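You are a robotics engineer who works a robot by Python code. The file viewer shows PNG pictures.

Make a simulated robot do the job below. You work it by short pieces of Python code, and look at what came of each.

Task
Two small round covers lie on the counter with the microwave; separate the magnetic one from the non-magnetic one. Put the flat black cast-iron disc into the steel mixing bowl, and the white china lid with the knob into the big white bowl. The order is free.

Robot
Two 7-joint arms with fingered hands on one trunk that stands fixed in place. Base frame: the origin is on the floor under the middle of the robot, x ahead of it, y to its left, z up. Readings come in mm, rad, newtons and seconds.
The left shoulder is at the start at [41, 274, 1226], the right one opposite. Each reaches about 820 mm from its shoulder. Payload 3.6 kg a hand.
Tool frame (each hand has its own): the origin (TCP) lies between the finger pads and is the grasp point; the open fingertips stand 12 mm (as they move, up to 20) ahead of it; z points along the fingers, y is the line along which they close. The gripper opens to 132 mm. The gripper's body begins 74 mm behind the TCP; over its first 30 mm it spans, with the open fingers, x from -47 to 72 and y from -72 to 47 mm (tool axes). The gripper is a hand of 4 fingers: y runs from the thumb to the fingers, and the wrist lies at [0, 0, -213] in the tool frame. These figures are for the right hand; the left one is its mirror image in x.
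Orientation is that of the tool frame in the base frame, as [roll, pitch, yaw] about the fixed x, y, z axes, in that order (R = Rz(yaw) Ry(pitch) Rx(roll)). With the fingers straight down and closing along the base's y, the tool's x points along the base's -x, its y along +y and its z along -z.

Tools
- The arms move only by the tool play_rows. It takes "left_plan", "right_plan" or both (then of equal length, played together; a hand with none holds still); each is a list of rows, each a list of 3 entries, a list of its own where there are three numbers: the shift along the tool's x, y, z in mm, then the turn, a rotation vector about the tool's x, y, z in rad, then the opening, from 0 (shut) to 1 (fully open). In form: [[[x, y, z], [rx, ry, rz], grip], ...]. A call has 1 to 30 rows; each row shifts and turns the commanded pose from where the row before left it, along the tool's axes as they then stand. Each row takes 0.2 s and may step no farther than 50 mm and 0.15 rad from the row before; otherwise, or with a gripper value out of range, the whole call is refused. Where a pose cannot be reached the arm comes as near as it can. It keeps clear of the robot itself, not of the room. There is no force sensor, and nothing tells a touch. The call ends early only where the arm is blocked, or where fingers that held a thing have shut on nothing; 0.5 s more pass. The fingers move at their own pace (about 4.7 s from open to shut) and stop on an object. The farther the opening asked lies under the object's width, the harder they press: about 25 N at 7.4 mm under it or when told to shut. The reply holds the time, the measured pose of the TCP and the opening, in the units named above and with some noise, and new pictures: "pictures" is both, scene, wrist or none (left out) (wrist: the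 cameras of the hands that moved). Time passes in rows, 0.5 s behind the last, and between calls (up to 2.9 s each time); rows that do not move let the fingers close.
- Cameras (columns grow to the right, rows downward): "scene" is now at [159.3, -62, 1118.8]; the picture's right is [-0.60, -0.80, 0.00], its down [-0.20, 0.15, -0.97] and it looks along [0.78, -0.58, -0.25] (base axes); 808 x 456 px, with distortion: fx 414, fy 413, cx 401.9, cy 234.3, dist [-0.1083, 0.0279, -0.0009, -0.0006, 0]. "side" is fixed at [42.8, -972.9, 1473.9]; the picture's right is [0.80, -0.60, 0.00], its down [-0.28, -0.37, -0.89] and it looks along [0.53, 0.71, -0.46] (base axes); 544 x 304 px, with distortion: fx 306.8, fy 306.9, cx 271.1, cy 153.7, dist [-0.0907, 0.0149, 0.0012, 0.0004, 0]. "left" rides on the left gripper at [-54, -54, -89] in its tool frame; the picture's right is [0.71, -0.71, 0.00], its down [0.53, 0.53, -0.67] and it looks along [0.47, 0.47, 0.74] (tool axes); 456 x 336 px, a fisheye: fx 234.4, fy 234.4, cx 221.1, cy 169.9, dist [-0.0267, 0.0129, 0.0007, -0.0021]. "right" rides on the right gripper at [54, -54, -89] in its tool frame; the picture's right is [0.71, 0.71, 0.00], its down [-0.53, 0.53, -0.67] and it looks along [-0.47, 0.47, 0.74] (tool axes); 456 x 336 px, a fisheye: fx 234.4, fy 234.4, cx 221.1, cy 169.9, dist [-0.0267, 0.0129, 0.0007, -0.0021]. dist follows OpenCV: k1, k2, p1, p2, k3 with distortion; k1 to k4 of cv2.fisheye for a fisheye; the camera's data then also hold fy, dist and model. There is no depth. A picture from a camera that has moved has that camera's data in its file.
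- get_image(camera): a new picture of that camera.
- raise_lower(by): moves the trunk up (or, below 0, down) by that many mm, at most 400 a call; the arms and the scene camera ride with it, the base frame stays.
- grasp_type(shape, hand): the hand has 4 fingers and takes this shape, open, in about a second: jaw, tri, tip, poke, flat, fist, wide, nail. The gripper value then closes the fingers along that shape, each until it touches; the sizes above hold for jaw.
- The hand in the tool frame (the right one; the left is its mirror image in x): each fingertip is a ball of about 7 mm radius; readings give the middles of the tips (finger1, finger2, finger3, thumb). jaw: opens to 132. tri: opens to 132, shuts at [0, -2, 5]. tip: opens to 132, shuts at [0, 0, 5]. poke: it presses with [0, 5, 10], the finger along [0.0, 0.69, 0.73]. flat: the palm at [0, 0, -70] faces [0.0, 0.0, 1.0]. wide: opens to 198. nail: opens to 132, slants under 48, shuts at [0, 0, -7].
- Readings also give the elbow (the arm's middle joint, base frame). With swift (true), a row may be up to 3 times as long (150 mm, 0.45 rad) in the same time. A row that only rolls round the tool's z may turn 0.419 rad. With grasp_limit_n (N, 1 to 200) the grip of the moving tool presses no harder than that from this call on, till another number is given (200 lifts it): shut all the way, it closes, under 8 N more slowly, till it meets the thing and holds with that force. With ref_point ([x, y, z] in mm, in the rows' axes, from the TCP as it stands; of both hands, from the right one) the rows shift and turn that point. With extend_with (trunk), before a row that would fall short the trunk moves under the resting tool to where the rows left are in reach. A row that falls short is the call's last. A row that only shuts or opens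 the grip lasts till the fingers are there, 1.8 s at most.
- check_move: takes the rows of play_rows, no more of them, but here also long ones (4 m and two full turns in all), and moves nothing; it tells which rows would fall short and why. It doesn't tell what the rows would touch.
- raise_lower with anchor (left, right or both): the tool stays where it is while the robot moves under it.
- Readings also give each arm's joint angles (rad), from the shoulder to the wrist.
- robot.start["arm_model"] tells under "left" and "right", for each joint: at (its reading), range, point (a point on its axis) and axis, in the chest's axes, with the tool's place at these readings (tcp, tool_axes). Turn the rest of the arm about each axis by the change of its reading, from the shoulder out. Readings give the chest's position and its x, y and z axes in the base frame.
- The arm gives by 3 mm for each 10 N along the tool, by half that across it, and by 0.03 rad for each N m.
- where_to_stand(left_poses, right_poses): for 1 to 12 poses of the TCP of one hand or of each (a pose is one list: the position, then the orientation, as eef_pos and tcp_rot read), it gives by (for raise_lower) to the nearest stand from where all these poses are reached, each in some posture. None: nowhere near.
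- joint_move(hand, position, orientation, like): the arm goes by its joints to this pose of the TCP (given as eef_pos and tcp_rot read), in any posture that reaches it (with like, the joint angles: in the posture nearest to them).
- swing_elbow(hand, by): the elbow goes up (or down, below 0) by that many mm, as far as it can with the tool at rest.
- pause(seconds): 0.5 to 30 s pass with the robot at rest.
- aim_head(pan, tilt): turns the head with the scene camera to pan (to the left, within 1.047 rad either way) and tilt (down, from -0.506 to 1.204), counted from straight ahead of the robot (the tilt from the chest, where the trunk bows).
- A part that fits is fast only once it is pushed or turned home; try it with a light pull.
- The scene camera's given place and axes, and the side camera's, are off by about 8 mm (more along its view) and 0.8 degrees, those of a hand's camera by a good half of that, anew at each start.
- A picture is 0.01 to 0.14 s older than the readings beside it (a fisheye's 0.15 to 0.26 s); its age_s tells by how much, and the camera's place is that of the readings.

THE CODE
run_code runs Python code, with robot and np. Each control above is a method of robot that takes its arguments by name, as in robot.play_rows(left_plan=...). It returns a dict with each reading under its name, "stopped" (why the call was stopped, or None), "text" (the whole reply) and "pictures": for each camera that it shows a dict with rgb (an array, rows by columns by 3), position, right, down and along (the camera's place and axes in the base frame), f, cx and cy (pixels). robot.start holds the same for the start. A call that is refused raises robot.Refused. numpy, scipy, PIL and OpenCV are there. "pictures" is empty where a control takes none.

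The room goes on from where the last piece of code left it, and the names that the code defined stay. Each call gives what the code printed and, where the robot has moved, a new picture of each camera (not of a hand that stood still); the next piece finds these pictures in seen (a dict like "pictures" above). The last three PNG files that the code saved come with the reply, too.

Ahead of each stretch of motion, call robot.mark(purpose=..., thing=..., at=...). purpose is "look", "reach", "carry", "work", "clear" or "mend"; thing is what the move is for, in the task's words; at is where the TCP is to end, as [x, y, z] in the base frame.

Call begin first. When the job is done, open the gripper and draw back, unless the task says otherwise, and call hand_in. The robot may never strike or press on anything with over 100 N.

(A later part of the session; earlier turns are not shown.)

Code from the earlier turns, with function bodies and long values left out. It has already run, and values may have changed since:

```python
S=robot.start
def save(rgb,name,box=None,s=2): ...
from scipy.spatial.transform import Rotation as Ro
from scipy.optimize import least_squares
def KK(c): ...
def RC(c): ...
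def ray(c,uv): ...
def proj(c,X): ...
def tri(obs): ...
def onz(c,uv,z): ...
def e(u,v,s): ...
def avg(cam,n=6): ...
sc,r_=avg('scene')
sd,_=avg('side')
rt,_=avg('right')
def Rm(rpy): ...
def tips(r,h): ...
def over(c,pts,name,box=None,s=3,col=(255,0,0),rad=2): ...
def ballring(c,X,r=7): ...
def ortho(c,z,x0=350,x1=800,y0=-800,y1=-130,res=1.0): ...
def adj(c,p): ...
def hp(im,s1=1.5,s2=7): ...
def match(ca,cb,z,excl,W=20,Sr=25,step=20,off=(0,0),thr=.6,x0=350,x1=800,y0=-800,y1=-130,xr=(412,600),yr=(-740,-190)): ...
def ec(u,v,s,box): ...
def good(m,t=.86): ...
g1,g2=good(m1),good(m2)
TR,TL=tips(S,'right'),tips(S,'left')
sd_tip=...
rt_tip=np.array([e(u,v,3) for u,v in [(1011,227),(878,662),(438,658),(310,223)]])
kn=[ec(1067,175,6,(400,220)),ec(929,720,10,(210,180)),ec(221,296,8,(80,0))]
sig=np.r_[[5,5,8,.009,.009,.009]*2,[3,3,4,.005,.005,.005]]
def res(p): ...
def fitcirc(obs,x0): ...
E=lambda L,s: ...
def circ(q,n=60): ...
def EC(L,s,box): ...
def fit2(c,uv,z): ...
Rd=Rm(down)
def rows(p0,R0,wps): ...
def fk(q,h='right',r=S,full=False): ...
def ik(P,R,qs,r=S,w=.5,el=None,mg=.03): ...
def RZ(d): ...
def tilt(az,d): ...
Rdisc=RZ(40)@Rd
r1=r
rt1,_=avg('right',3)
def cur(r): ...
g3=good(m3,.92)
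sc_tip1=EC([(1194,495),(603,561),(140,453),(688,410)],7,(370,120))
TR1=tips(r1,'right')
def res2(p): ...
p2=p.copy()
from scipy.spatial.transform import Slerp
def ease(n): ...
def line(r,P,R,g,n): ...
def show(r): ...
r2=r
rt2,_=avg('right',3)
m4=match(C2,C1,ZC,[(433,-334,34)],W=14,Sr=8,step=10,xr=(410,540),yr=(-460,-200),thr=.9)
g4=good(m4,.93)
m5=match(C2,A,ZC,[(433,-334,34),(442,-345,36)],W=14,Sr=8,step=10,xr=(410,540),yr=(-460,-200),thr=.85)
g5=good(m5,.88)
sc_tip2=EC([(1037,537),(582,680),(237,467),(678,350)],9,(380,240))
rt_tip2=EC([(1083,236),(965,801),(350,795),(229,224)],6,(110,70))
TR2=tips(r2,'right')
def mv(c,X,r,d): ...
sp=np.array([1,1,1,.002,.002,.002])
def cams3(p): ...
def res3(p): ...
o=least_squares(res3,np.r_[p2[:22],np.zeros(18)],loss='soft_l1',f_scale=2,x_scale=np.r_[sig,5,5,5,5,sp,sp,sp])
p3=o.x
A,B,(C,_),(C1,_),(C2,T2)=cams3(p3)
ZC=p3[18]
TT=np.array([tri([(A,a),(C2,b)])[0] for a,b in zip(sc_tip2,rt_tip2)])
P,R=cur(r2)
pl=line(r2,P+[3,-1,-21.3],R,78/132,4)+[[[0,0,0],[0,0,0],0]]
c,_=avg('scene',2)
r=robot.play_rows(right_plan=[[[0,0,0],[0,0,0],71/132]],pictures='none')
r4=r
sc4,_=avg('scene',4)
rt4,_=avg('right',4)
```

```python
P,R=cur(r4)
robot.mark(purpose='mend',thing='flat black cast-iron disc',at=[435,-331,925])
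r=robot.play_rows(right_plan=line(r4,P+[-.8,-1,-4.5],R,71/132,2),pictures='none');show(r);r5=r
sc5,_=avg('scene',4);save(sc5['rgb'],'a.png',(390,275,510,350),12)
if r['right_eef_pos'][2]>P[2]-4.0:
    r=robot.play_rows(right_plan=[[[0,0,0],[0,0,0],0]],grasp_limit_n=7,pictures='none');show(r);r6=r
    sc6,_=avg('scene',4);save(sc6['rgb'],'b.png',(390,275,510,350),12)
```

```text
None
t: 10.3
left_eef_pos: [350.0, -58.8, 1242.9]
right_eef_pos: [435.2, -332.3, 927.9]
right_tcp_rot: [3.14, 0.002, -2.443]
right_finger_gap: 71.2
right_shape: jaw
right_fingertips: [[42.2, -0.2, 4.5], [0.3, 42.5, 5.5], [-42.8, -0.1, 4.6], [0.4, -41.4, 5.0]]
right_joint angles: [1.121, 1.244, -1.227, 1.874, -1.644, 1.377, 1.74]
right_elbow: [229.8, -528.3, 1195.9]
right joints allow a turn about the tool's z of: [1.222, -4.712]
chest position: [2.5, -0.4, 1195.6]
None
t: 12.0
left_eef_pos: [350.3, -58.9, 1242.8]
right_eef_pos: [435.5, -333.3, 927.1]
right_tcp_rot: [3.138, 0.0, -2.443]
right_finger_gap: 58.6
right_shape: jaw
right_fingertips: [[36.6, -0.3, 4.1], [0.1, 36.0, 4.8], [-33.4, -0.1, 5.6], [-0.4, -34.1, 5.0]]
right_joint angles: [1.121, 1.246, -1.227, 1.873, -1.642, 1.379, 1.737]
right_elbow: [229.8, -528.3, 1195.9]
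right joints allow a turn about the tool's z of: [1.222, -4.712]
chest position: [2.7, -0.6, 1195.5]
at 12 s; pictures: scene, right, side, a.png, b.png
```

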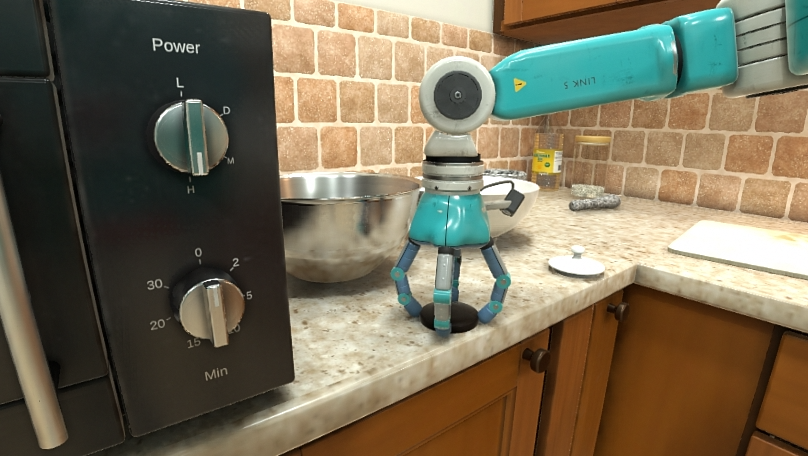

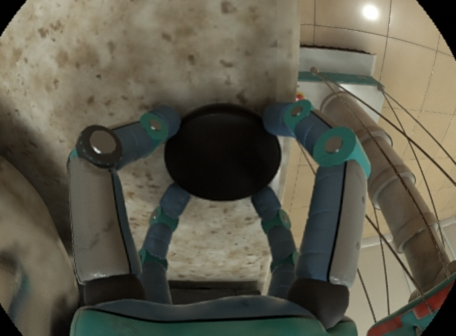

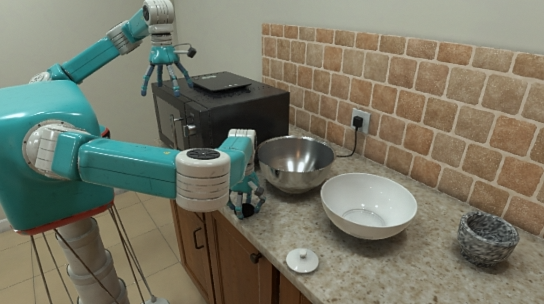

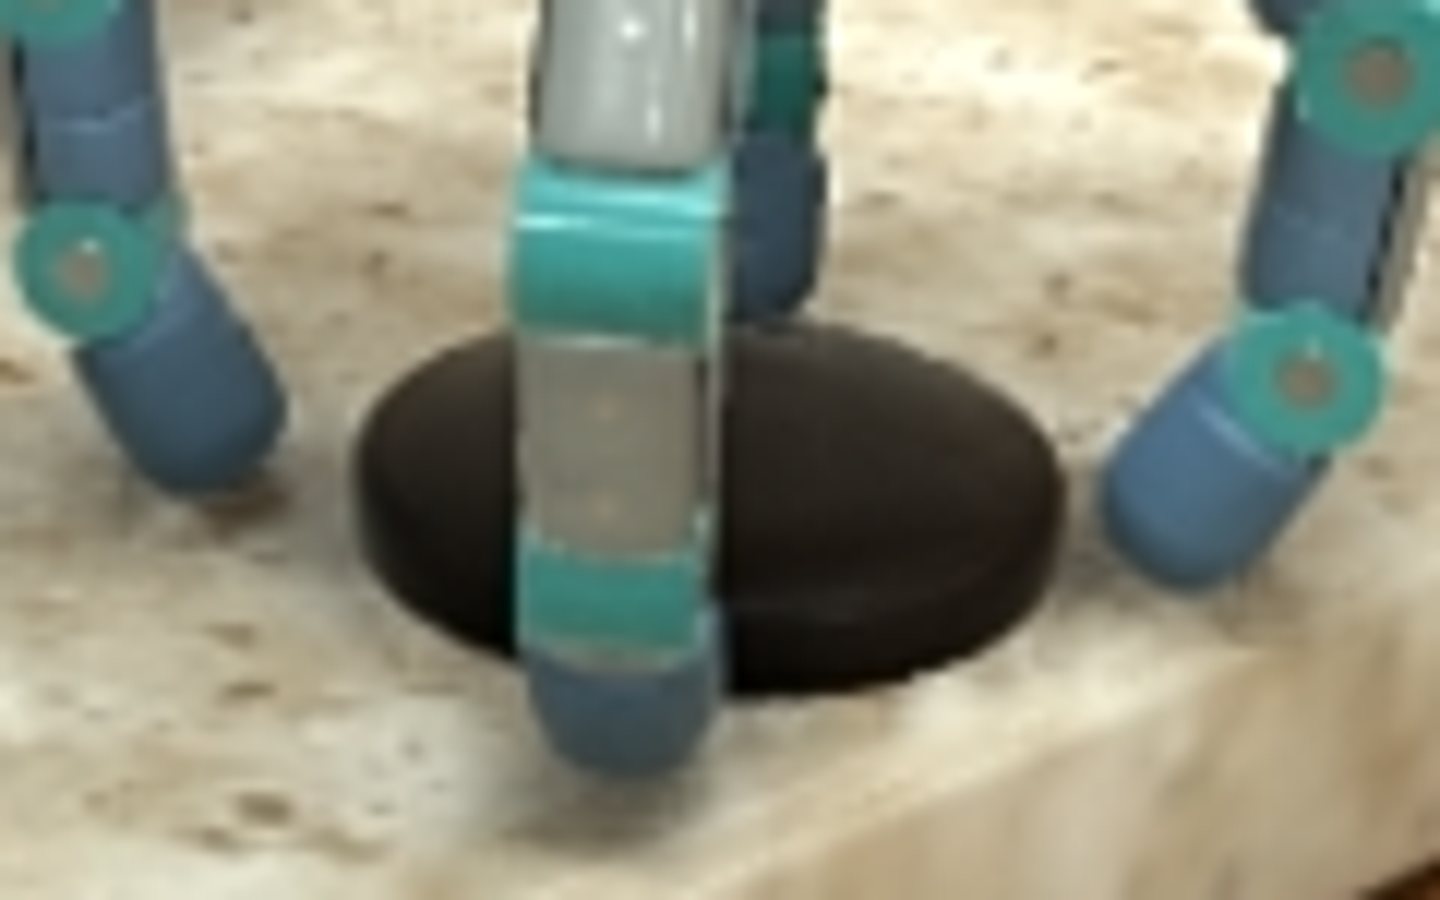

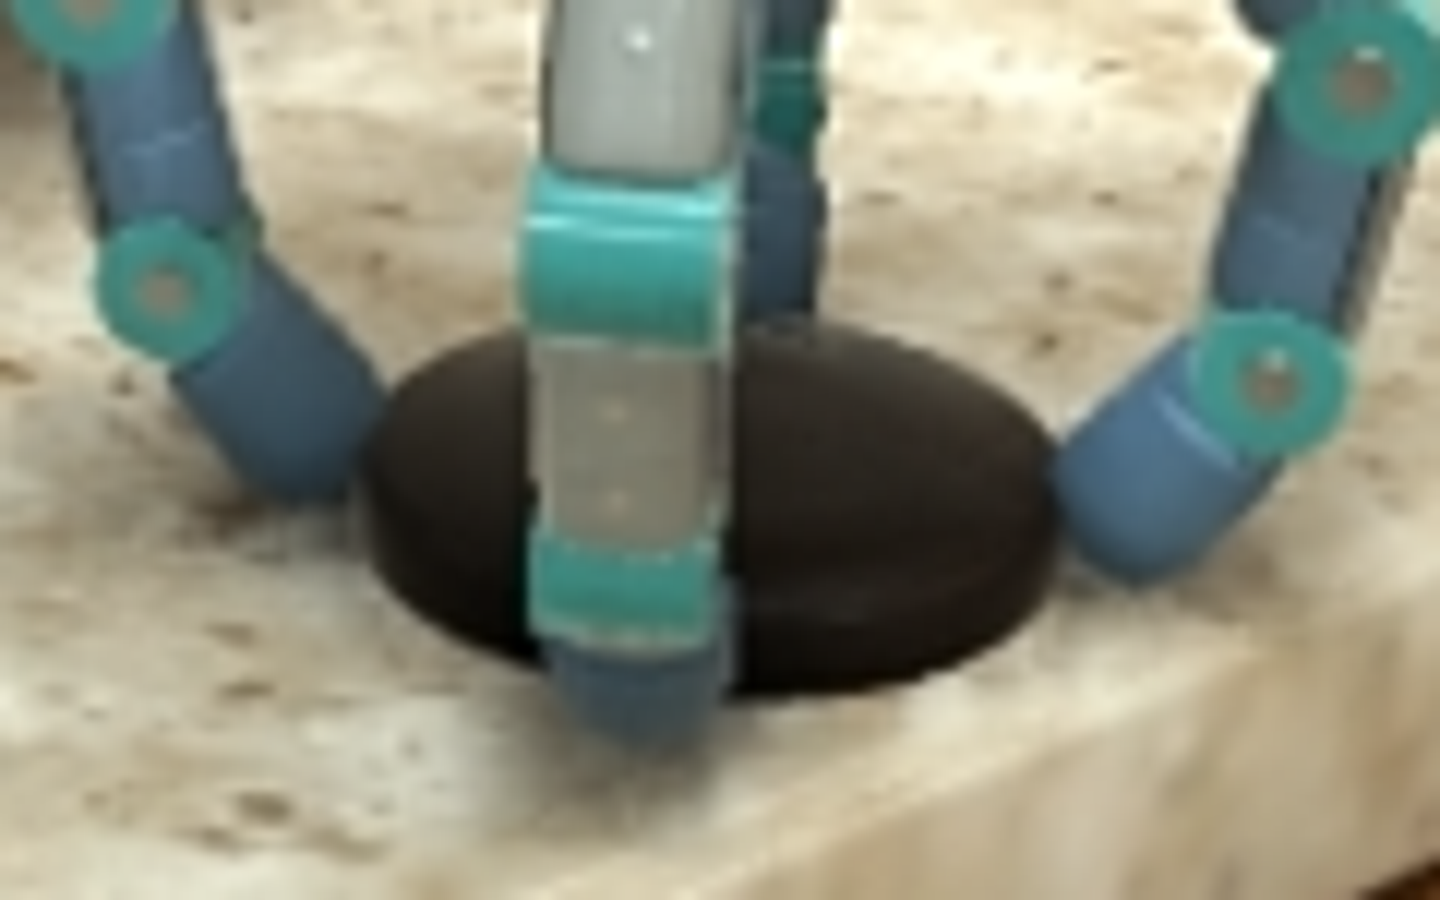

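```python
robot.mark(purpose='carry',thing='flat black cast-iron disc',at=[435,-333,940])
r=robot.play_rows(right_plan=[[[0,0,-d],[0,0,0],0] for d in (2,3,4,4,3)],pictures='none');show(r);r7=r
sc7,_=avg('scene',4);save(sc7['rgb'],'a.png',(390,265,510,340),12)
rt7,_=avg('right',4);save(rt7['rgb'],'b.png',(110,70,330,240),6)
```

```text
None
t: 13.4
left_eef_pos: [350.7, -59.3, 1242.7]
right_eef_pos: [436.4, -334.9, 941.3]
right_tcp_rot: [3.14, 0.0, -2.443]
right_finger_gap: 58.0
right_shape: jaw
right_fingertips: [[36.6, -0.3, 4.1], [0.1, 36.0, 4.8], [-33.4, -0.1, 5.6], [-0.4, -34.1, 5.0]]
right_joint angles: [1.138, 1.262, -1.213, 1.885, -1.62, 1.403, 1.737]
right_elbow: [226.3, -531.8, 1201.9]
right joints allow a turn about the tool's z of: [1.222, -4.712]
chest position: [3.2, -0.9, 1195.5]
at 13 s; pictures: scene, right, side, a.png, b.png
```

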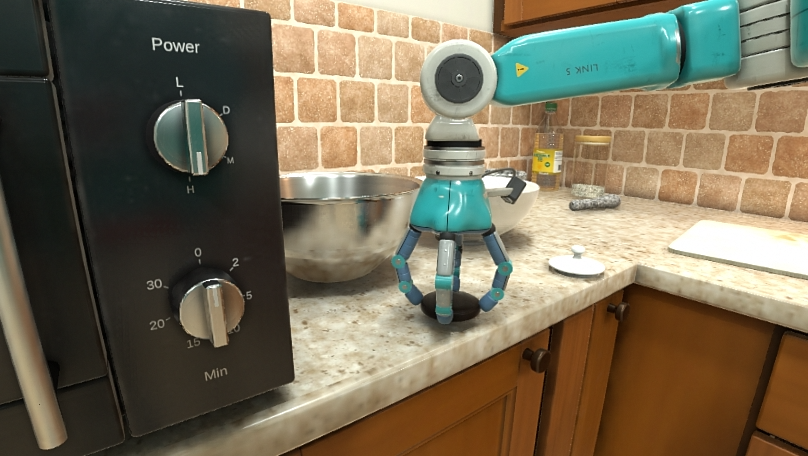

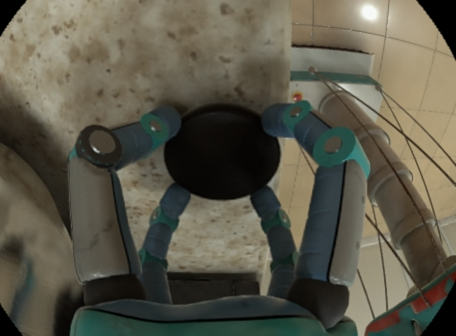

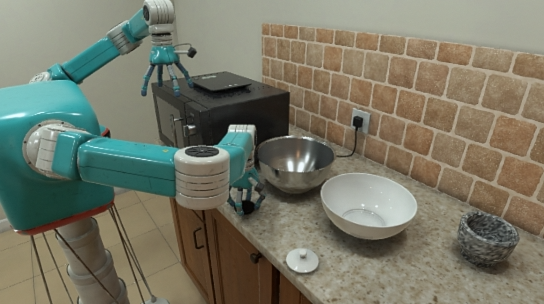

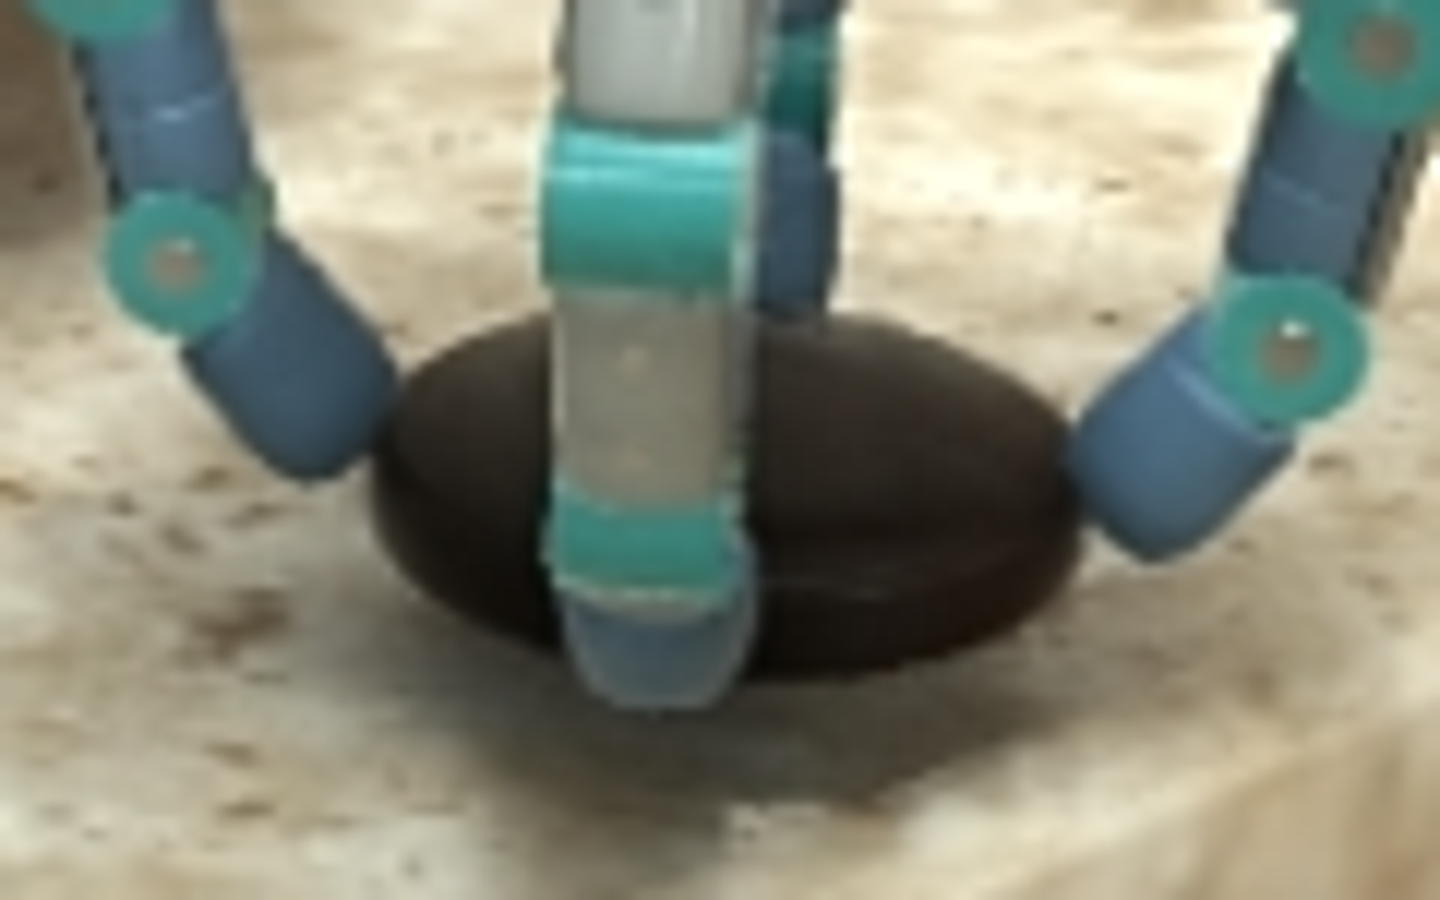

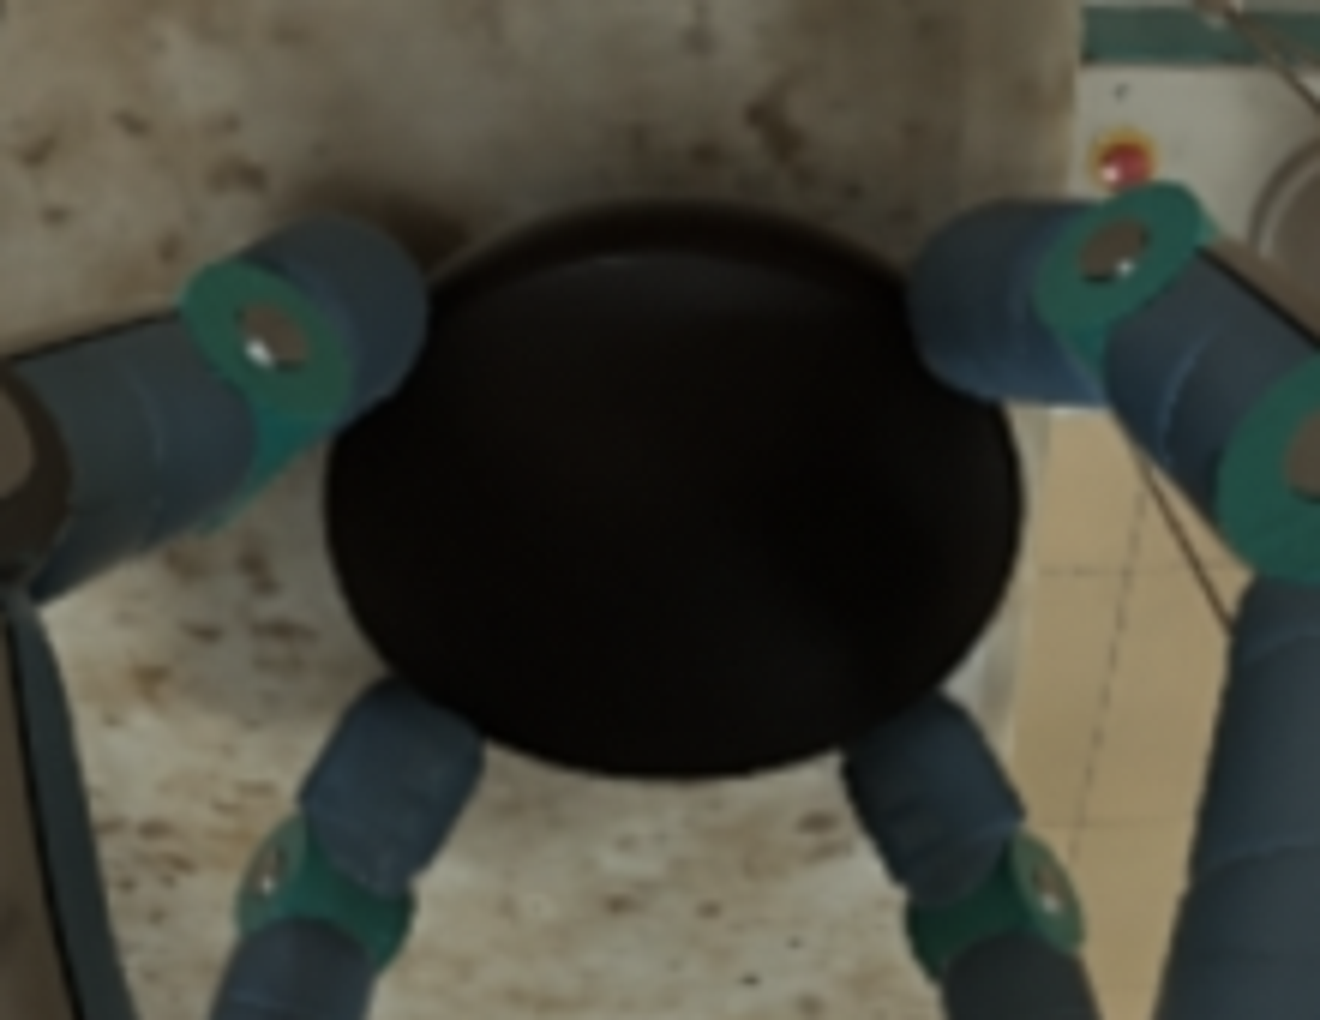

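```python
from scipy.interpolate import CubicSpline
def path(r,wps,Rend,g,n,rs=(0,1)):
    p,Rc=cur(r);W=np.vstack([p,wps]);d=np.r_[0,np.cumsum(np.linalg.norm(np.diff(W,axis=0),axis=1))];cs=CubicSpline(d/d[-1],W,bc_type='natural')
    sl=Slerp([0,1],Ro.from_matrix([Rc,Rend]));gs=g if callable(g) else (lambda s:g)
    L=[(cs(s),sl(np.clip((s-rs[0])/(rs[1]-rs[0]),0,1)).as_matrix(),gs(s)) for s in ease(n)]
    return rows(p,Rc,L),L
pl,L=path(r7,[[448,-333,1010],[475,-329,1063],[530,-322,1080],[585,-316,1066],[621,-312,1010],[636,-310,938]],Rdisc,0,26)
print(np.array([l[0] for l in L]).round());ck=robot.check_move(right_plan=pl)['text'];print(ck)
if 'every row' in ck:
    robot.mark(purpose='carry',thing='flat black cast-iron disc',at=[636,-310,929])
    r=robot.play_rows(right_plan=pl,pictures='none');show(r);r8=r
    rt8,_=avg('right',3);save(rt8['rgb'],'b.png',None,3)
```

```text
[[ 437. -335.  943.]
 [ 437. -335.  948.]
 [ 438. -335.  955.]
 [ 439. -334.  965.]
 [ 441. -334.  978.]
 [ 444. -334.  992.]
 [ 448. -333. 1009.]
 [ 453. -332. 1027.]
 [ 461. -331. 1045.]
 [ 473. -329. 1061.]
 [ 491. -327. 1073.]
 [ 512. -324. 1079.]
 [ 535. -321. 1080.]
 [ 558. -319. 1077.]
 [ 578. -317. 1070.]
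 [ 595. -315. 1058.]
 [ 607. -314. 1041.]
 [ 616. -313. 1023.]
 [ 623. -312. 1005.]
 [ 627. -311.  989.]
 [ 630. -311.  974.]
 [ 632. -311.  962.]
 [ 634. -310.  952.]
 [ 635. -310.  944.]
 [ 636. -310.  940.]
 [ 636. -310.  938.]]
every row is in reach
right fingertips at the last pose, as now bent (base frame): [[607.0, -333.0, 931.0], [612.0, -281.0, 931.0], [661.0, -287.0, 931.0], [658.0, -336.0, 931.0]]
None
t: 19.1
left_eef_pos: [350.8, -59.3, 1242.6]
right_eef_pos: [635.0, -307.4, 935.6]
right_tcp_rot: [-3.141, -0.002, -2.443]
right_finger_gap: 58.1
right_shape: jaw
right_fingertips: [[36.6, -0.3, 4.1], [0.1, 36.0, 4.8], [-33.4, -0.1, 5.6], [-0.4, -34.1, 5.0]]
right_joint angles: [1.391, 0.562, -1.257, 0.527, -1.6, 1.47, 1.098]
right_elbow: [348.3, -342.1, 1182.0]
right joints allow a turn about the tool's z of: [1.92, -4.014]
chest position: [4.1, -0.4, 1196.5]
at 19 s; pictures: scene, right, side, b.png
```

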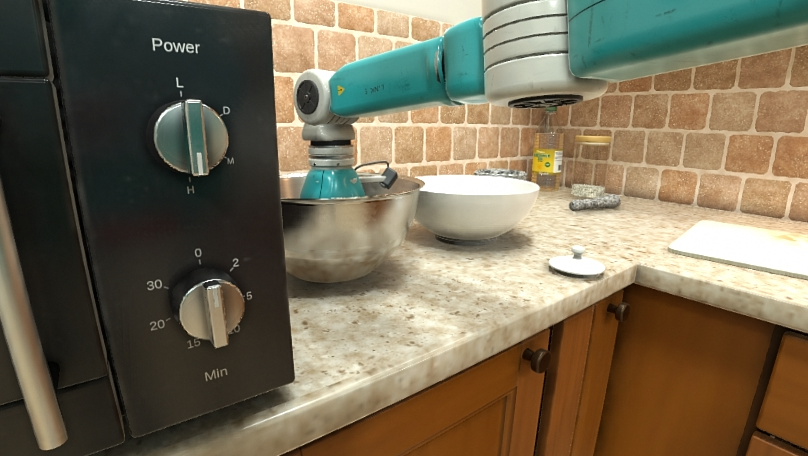

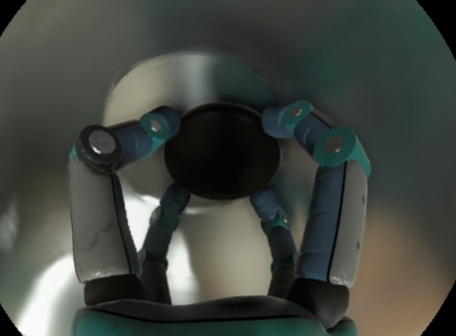

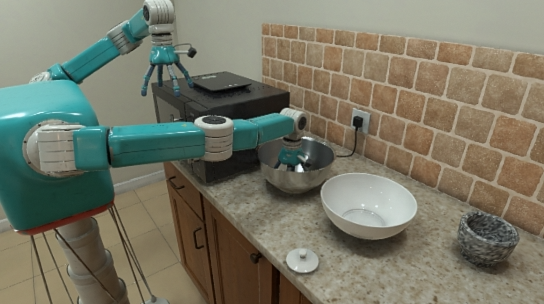

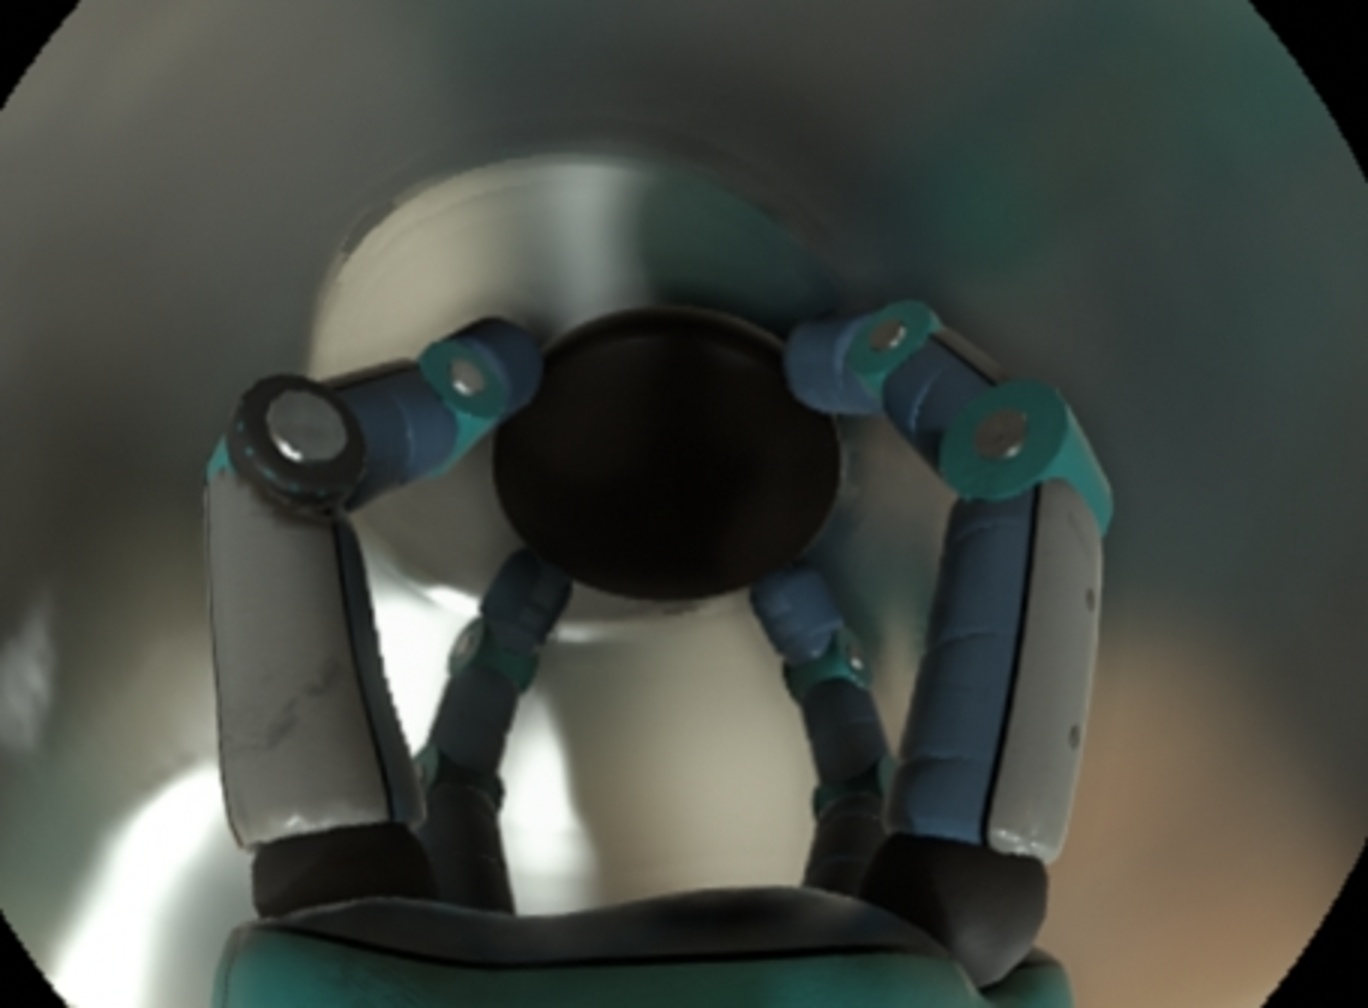

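```python
C8=adj(rt8,p3[12:18]);print(fit2(C8,E([(312,350),(400,200),(570,152),(740,205),(440,600),(600,622),(850,450)],3),918.5))
P,R=cur(r8)
robot.mark(purpose='carry',thing='flat black cast-iron disc',at=[638,-313,929])
r=robot.play_rows(right_plan=line(r8,P+[3,-6,-7.5],R,0,4),pictures='none');show(r);r9=r
if r['stopped'] is None:
    robot.mark(purpose='clear',thing='flat black cast-iron disc',at=[638,-313,929])
    r=robot.play_rows(right_plan=[[[0,0,0],[0,0,0],73/132]],pictures='none');show(r);r10=r
# lid geometry
K=p3[19:22]
print('lid',fit2(C,EC([(120,275),(270,118),(418,265),(265,432)],8,(80,0)),ZC+8),K)
over(A,np.r_[circ([K[0],K[1],ZC+8,39]),circ([K[0],K[1],K[2],8.7],16),circ([K[0],K[1],K[2]-12,6],12)],'a.png',(540,235,615,285),18)
```

```text
[ 652.83 -307.94   55.31]
None
t: 20.4
left_eef_pos: [348.7, -58.2, 1243.5]
right_eef_pos: [638.4, -313.5, 931.0]
right_tcp_rot: [-3.141, 0.001, -2.444]
right_finger_gap: 58.4
right_shape: jaw
right_fingertips: [[36.6, -0.3, 4.1], [0.1, 36.0, 4.8], [-33.4, -0.1, 5.6], [-0.4, -34.1, 5.0]]
right_joint angles: [1.401, 0.504, -1.255, 0.384, -1.597, 1.459, 1.012]
right_elbow: [351.9, -325.8, 1178.0]
right joints allow a turn about the tool's z of: [1.92, -4.014]
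chest position: [4.6, 0.4, 1196.8]
None
t: 21.9
left_eef_pos: [349.2, -57.9, 1243.3]
right_eef_pos: [641.1, -314.0, 930.9]
right_tcp_rot: [-3.141, 0.003, -2.444]
right_finger_gap: 74.6
right_shape: jaw
right_fingertips: [[43.4, 0.4, 4.8], [0.0, 46.2, 4.8], [-45.9, -0.4, 4.9], [0.0, -43.7, 5.5]]
right_joint angles: [1.403, 0.503, -1.253, 0.377, -1.595, 1.459, 1.007]
right_elbow: [351.5, -324.4, 1177.1]
right joints allow a turn about the tool's z of: [1.92, -4.014]
chest position: [4.1, -0.9, 1196.2]
lid [ 435.3  -583.51   38.86] [ 434.8  -583.02  949.59]
at 22 s; pictures: scene, right, side, a.png
```

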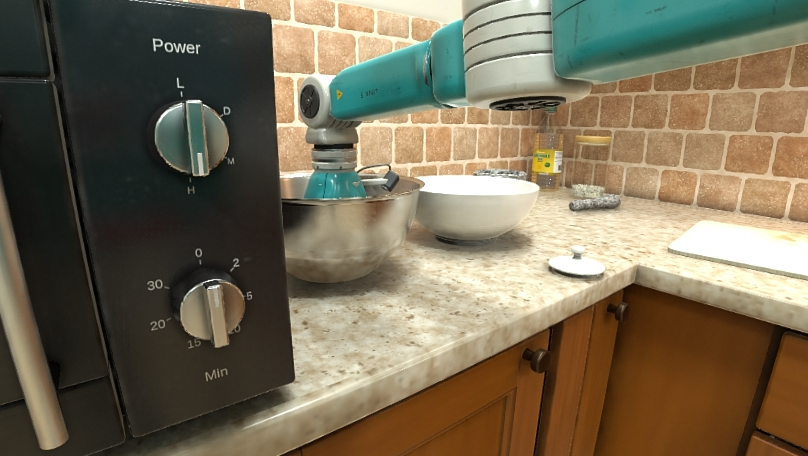

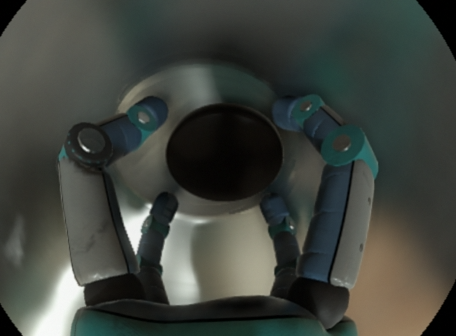

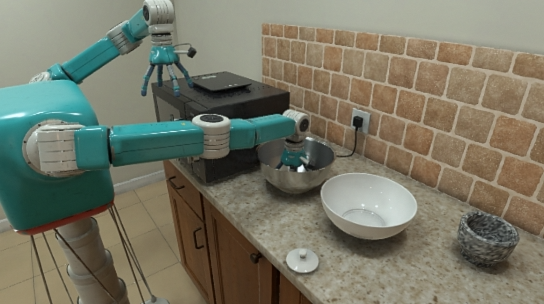

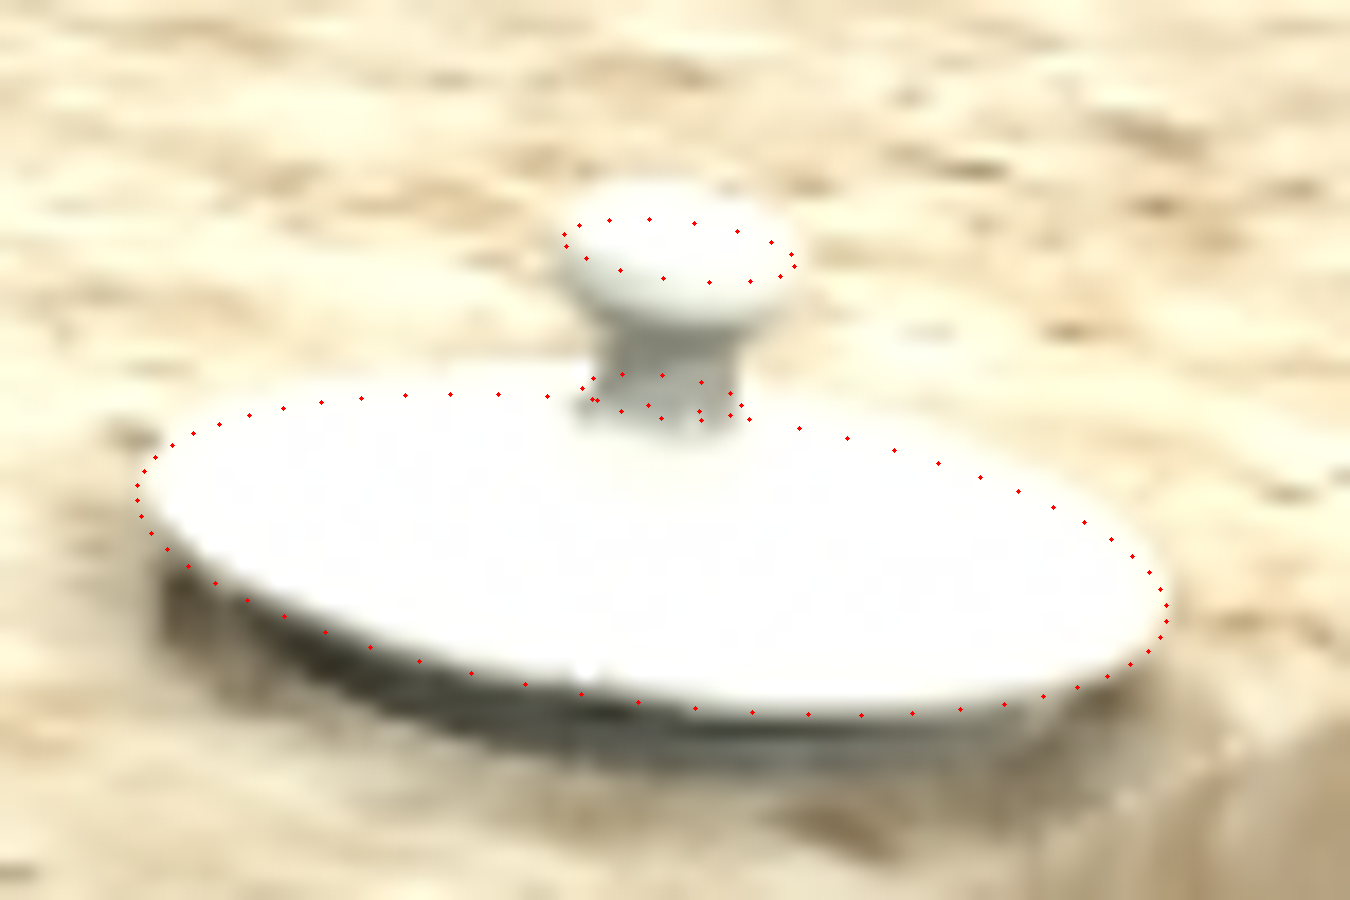

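```python
Rg=tilt(-26,15)@RZ(19)@Rd
pre=K-32*Rg[:,2]
pl,L=path(r10,[[635,-314,975],[620,-319,1035],[590,-345,1078],[530,-420,1085],[465,-520,1060],[429,-572,1015],pre],Rg,lambda s:73/132 if s<.12 else 36/132,22,rs=(.25,.92))
print(np.array([l[0] for l in L]).round());ck=robot.check_move(right_plan=pl)['text'];print(ck)
if 'every row' in ck:
    robot.mark(purpose='reach',thing='white china lid with the knob',at=pre.round(1).tolist())
    r=robot.play_rows(right_plan=pl,pictures='none');show(r);r11=r
    rt11,_=avg('right',3);sc11,_=avg('scene',3);sd11,_=avg('side',3)
    A11,B11,C11=adj(sc11,p3[:6]),adj(sd11,p3[6:12]),adj(rt11,p3[12:18])
    lidpts=np.r_[circ([K[0],K[1],ZC+9,39]),circ([K[0],K[1],K[2],9],16)]
    over(A11,np.vstack([lidpts]+[ballring(A11,X) for X in tips(r11,'right')]),'a.png',(530,195,630,285),12)
    over(C11,np.vstack([lidpts]+[ballring(C11,X) for X in tips(r11,'right')]),'b.png',(130,60,310,230),7)
    over(B11,np.vstack([lidpts]+[ballring(B11,X) for X in tips(r11,'right')]),'c.png',(260,205,345,285),12)
```

```text
[[ 641. -314.  934.]
 [ 640. -314.  942.]
 [ 638. -314.  956.]
 [ 635. -314.  974.]
 [ 631. -314.  996.]
 [ 625. -316. 1020.]
 [ 615. -323. 1046.]
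 [ 599. -336. 1069.]
 [ 580. -356. 1084.]
 [ 559. -381. 1089.]
 [ 538. -409. 1087.]
 [ 519. -437. 1082.]
 [ 501. -464. 1077.]
 [ 485. -490. 1071.]
 [ 468. -515. 1062.]
 [ 452. -538. 1051.]
 [ 439. -557. 1037.]
 [ 431. -569. 1022.]
 [ 428. -575. 1006.]
 [ 427. -578.  992.]
 [ 427. -579.  984.]
 [ 427. -579.  980.]]
every row is in reach
right fingertips at the last pose, as now bent (base frame): [[386.0, -595.0, 967.0], [412.0, -537.0, 966.0], [469.0, -565.0, 983.0], [439.0, -620.0, 982.0]]
None
t: 26.6
left_eef_pos: [349.1, -58.3, 1243.3]
right_eef_pos: [422.8, -578.4, 978.9]
right_tcp_rot: [-2.951, 0.18, -2.792]
right_finger_gap: 36.3
right_shape: jaw
right_fingertips: [[24.4, -0.3, 5.2], [-0.3, 24.8, 4.9], [-24.6, 0.3, 5.0], [-0.2, -24.6, 6.0]]
right_joint angles: [0.962, 1.759, -1.208, 1.738, -1.562, 1.058, 1.515]
right_elbow: [94.2, -581.6, 1269.2]
right joints allow a turn about the tool's z of: [1.396, -4.538]
chest position: [3.9, -1.3, 1196.2]
at 27 s; pictures: scene, right, side, a.png, b.png, c.png
```

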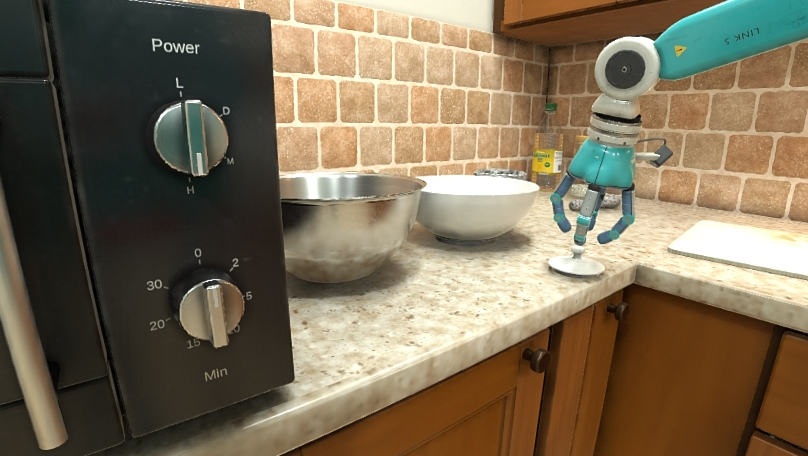

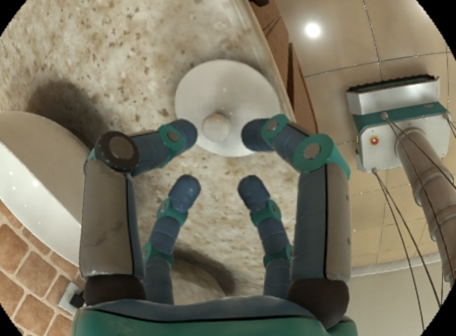

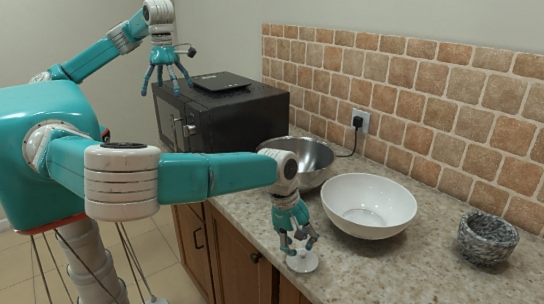

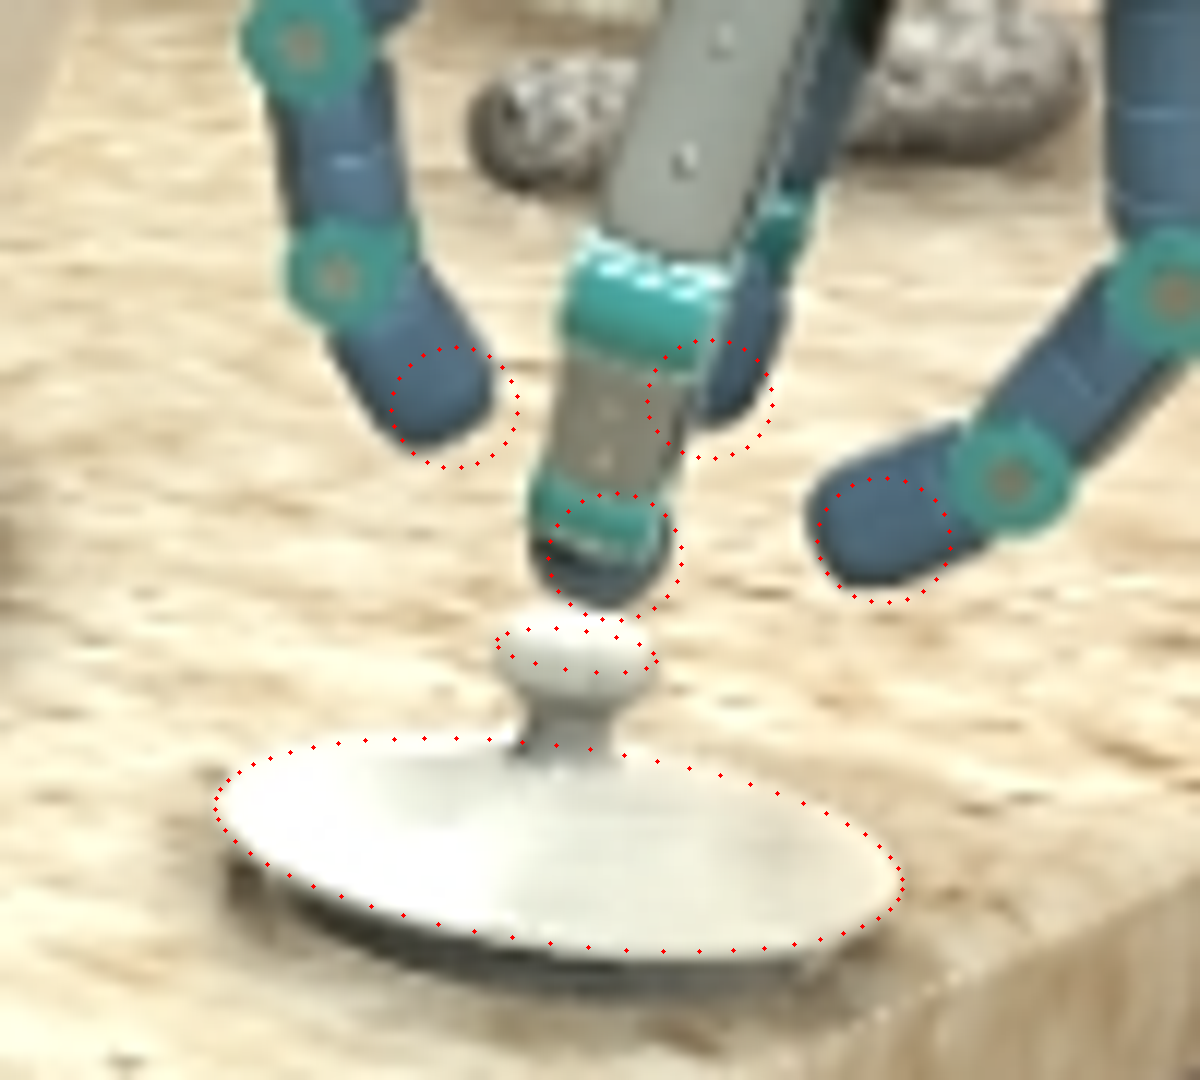

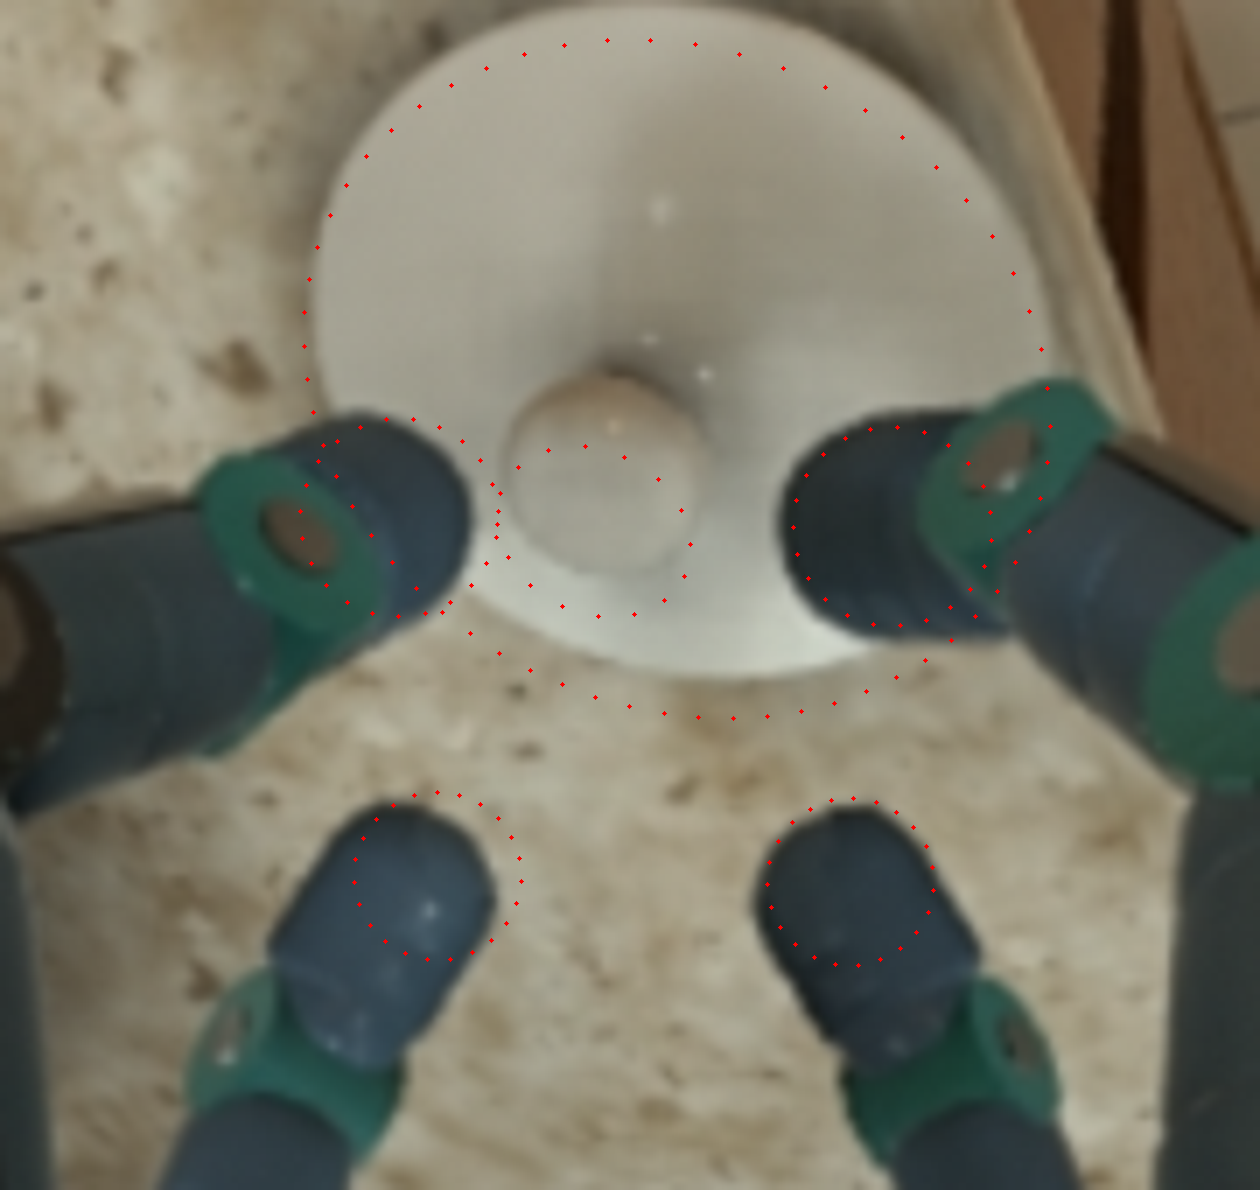

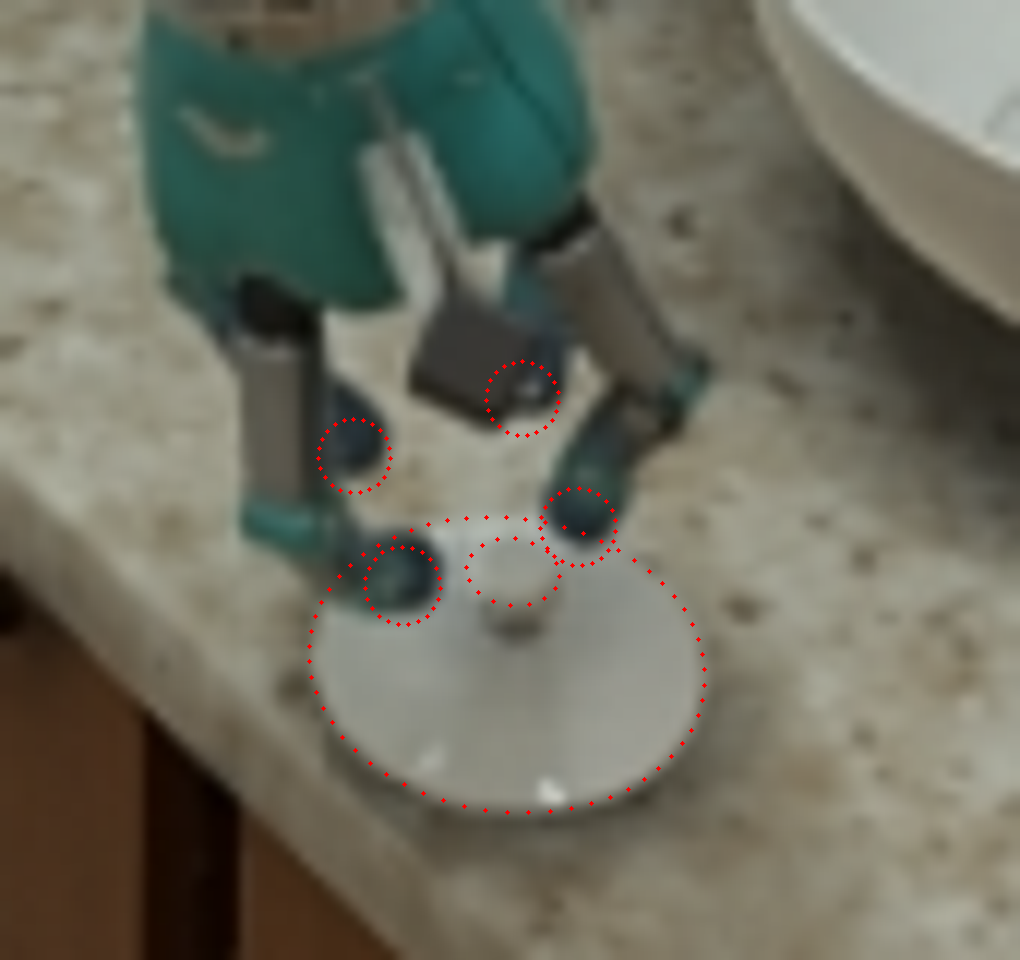

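```python
ta=EC([(870,524),(599,546),(432,386),(703,371),(576,658)],12,(530,195))
tc=EC([(885,525),(843,893),(410,886),(368,518),(604,474)],7,(130,60))
tb=EC([(403,573),(352,438),(527,378),(582,509),(515,575)],12,(260,205))
T11=tips(r11,'right')
def rs(q):
    c=dict(C11);c['position']=C11['position']+q[6:9]
    X=np.r_[T11+q[:3],[K+q[3:6]]]
    return np.r_[((proj(A11,X)-ta)/.5).ravel(),((proj(B11,X)-tb)/.6).ravel(),((proj(c,X)-tc)/1.2).ravel(),(q[6:9]-q[:3])/3]
o=least_squares(rs,np.zeros(9));q=o.x;print(q,o.cost)
tipc=T11.mean(0)+q[:3];K2=K+q[3:6];P,R=cur(r11)
print(tipc,K2,K2-tipc,R.T@(K2-tipc))
```

```text
[ 1.44  1.49  2.33 -0.36 -0.81 -1.51  2.22  3.79 -1.3 ] 8.667277148921139
[ 425.6  -577.43  976.15] [ 434.43 -583.82  948.07] [  8.84  -6.4  -28.08] [-0.99 -3.43 29.91]
at 27 s; pictures: none, as the robot has not moved
```

```python
G=P+R@np.array([-1,-3.4,33.4])
robot.mark(purpose='reach',thing='white china lid with the knob',at=G.round(1).tolist())
r=robot.play_rows(right_plan=line(r11,G,R,36/132,5),pictures='none');show(r);r12=r
def three():
    a,_=avg('scene',3);c,_=avg('right',3);b,_=avg('side',3)
    save(a['rgb'],'a.png',(530,205,630,285),12);save(c['rgb'],'b.png',(130,60,310,230),7);save(b['rgb'],'c.png',(260,205,345,285),12);return a,b,c
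im12=three()
```

```text
None
t: 28.1
left_eef_pos: [349.1, -58.2, 1243.3]
right_eef_pos: [435.5, -585.5, 948.4]
right_tcp_rot: [-2.951, 0.182, -2.792]
right_finger_gap: 36.3
right_shape: jaw
right_fingertips: [[24.4, -0.3, 5.2], [-0.3, 24.8, 4.9], [-24.6, 0.3, 5.0], [-0.2, -24.6, 6.0]]
right_joint angles: [0.927, 1.688, -1.225, 1.66, -1.592, 1.007, 1.499]
right_elbow: [112.4, -580.7, 1250.4]
right joints allow a turn about the tool's z of: [1.396, -4.363]
chest position: [4.0, -1.3, 1196.2]
at 28 s; pictures: scene, right, side, a.png, b.png, c.png
```

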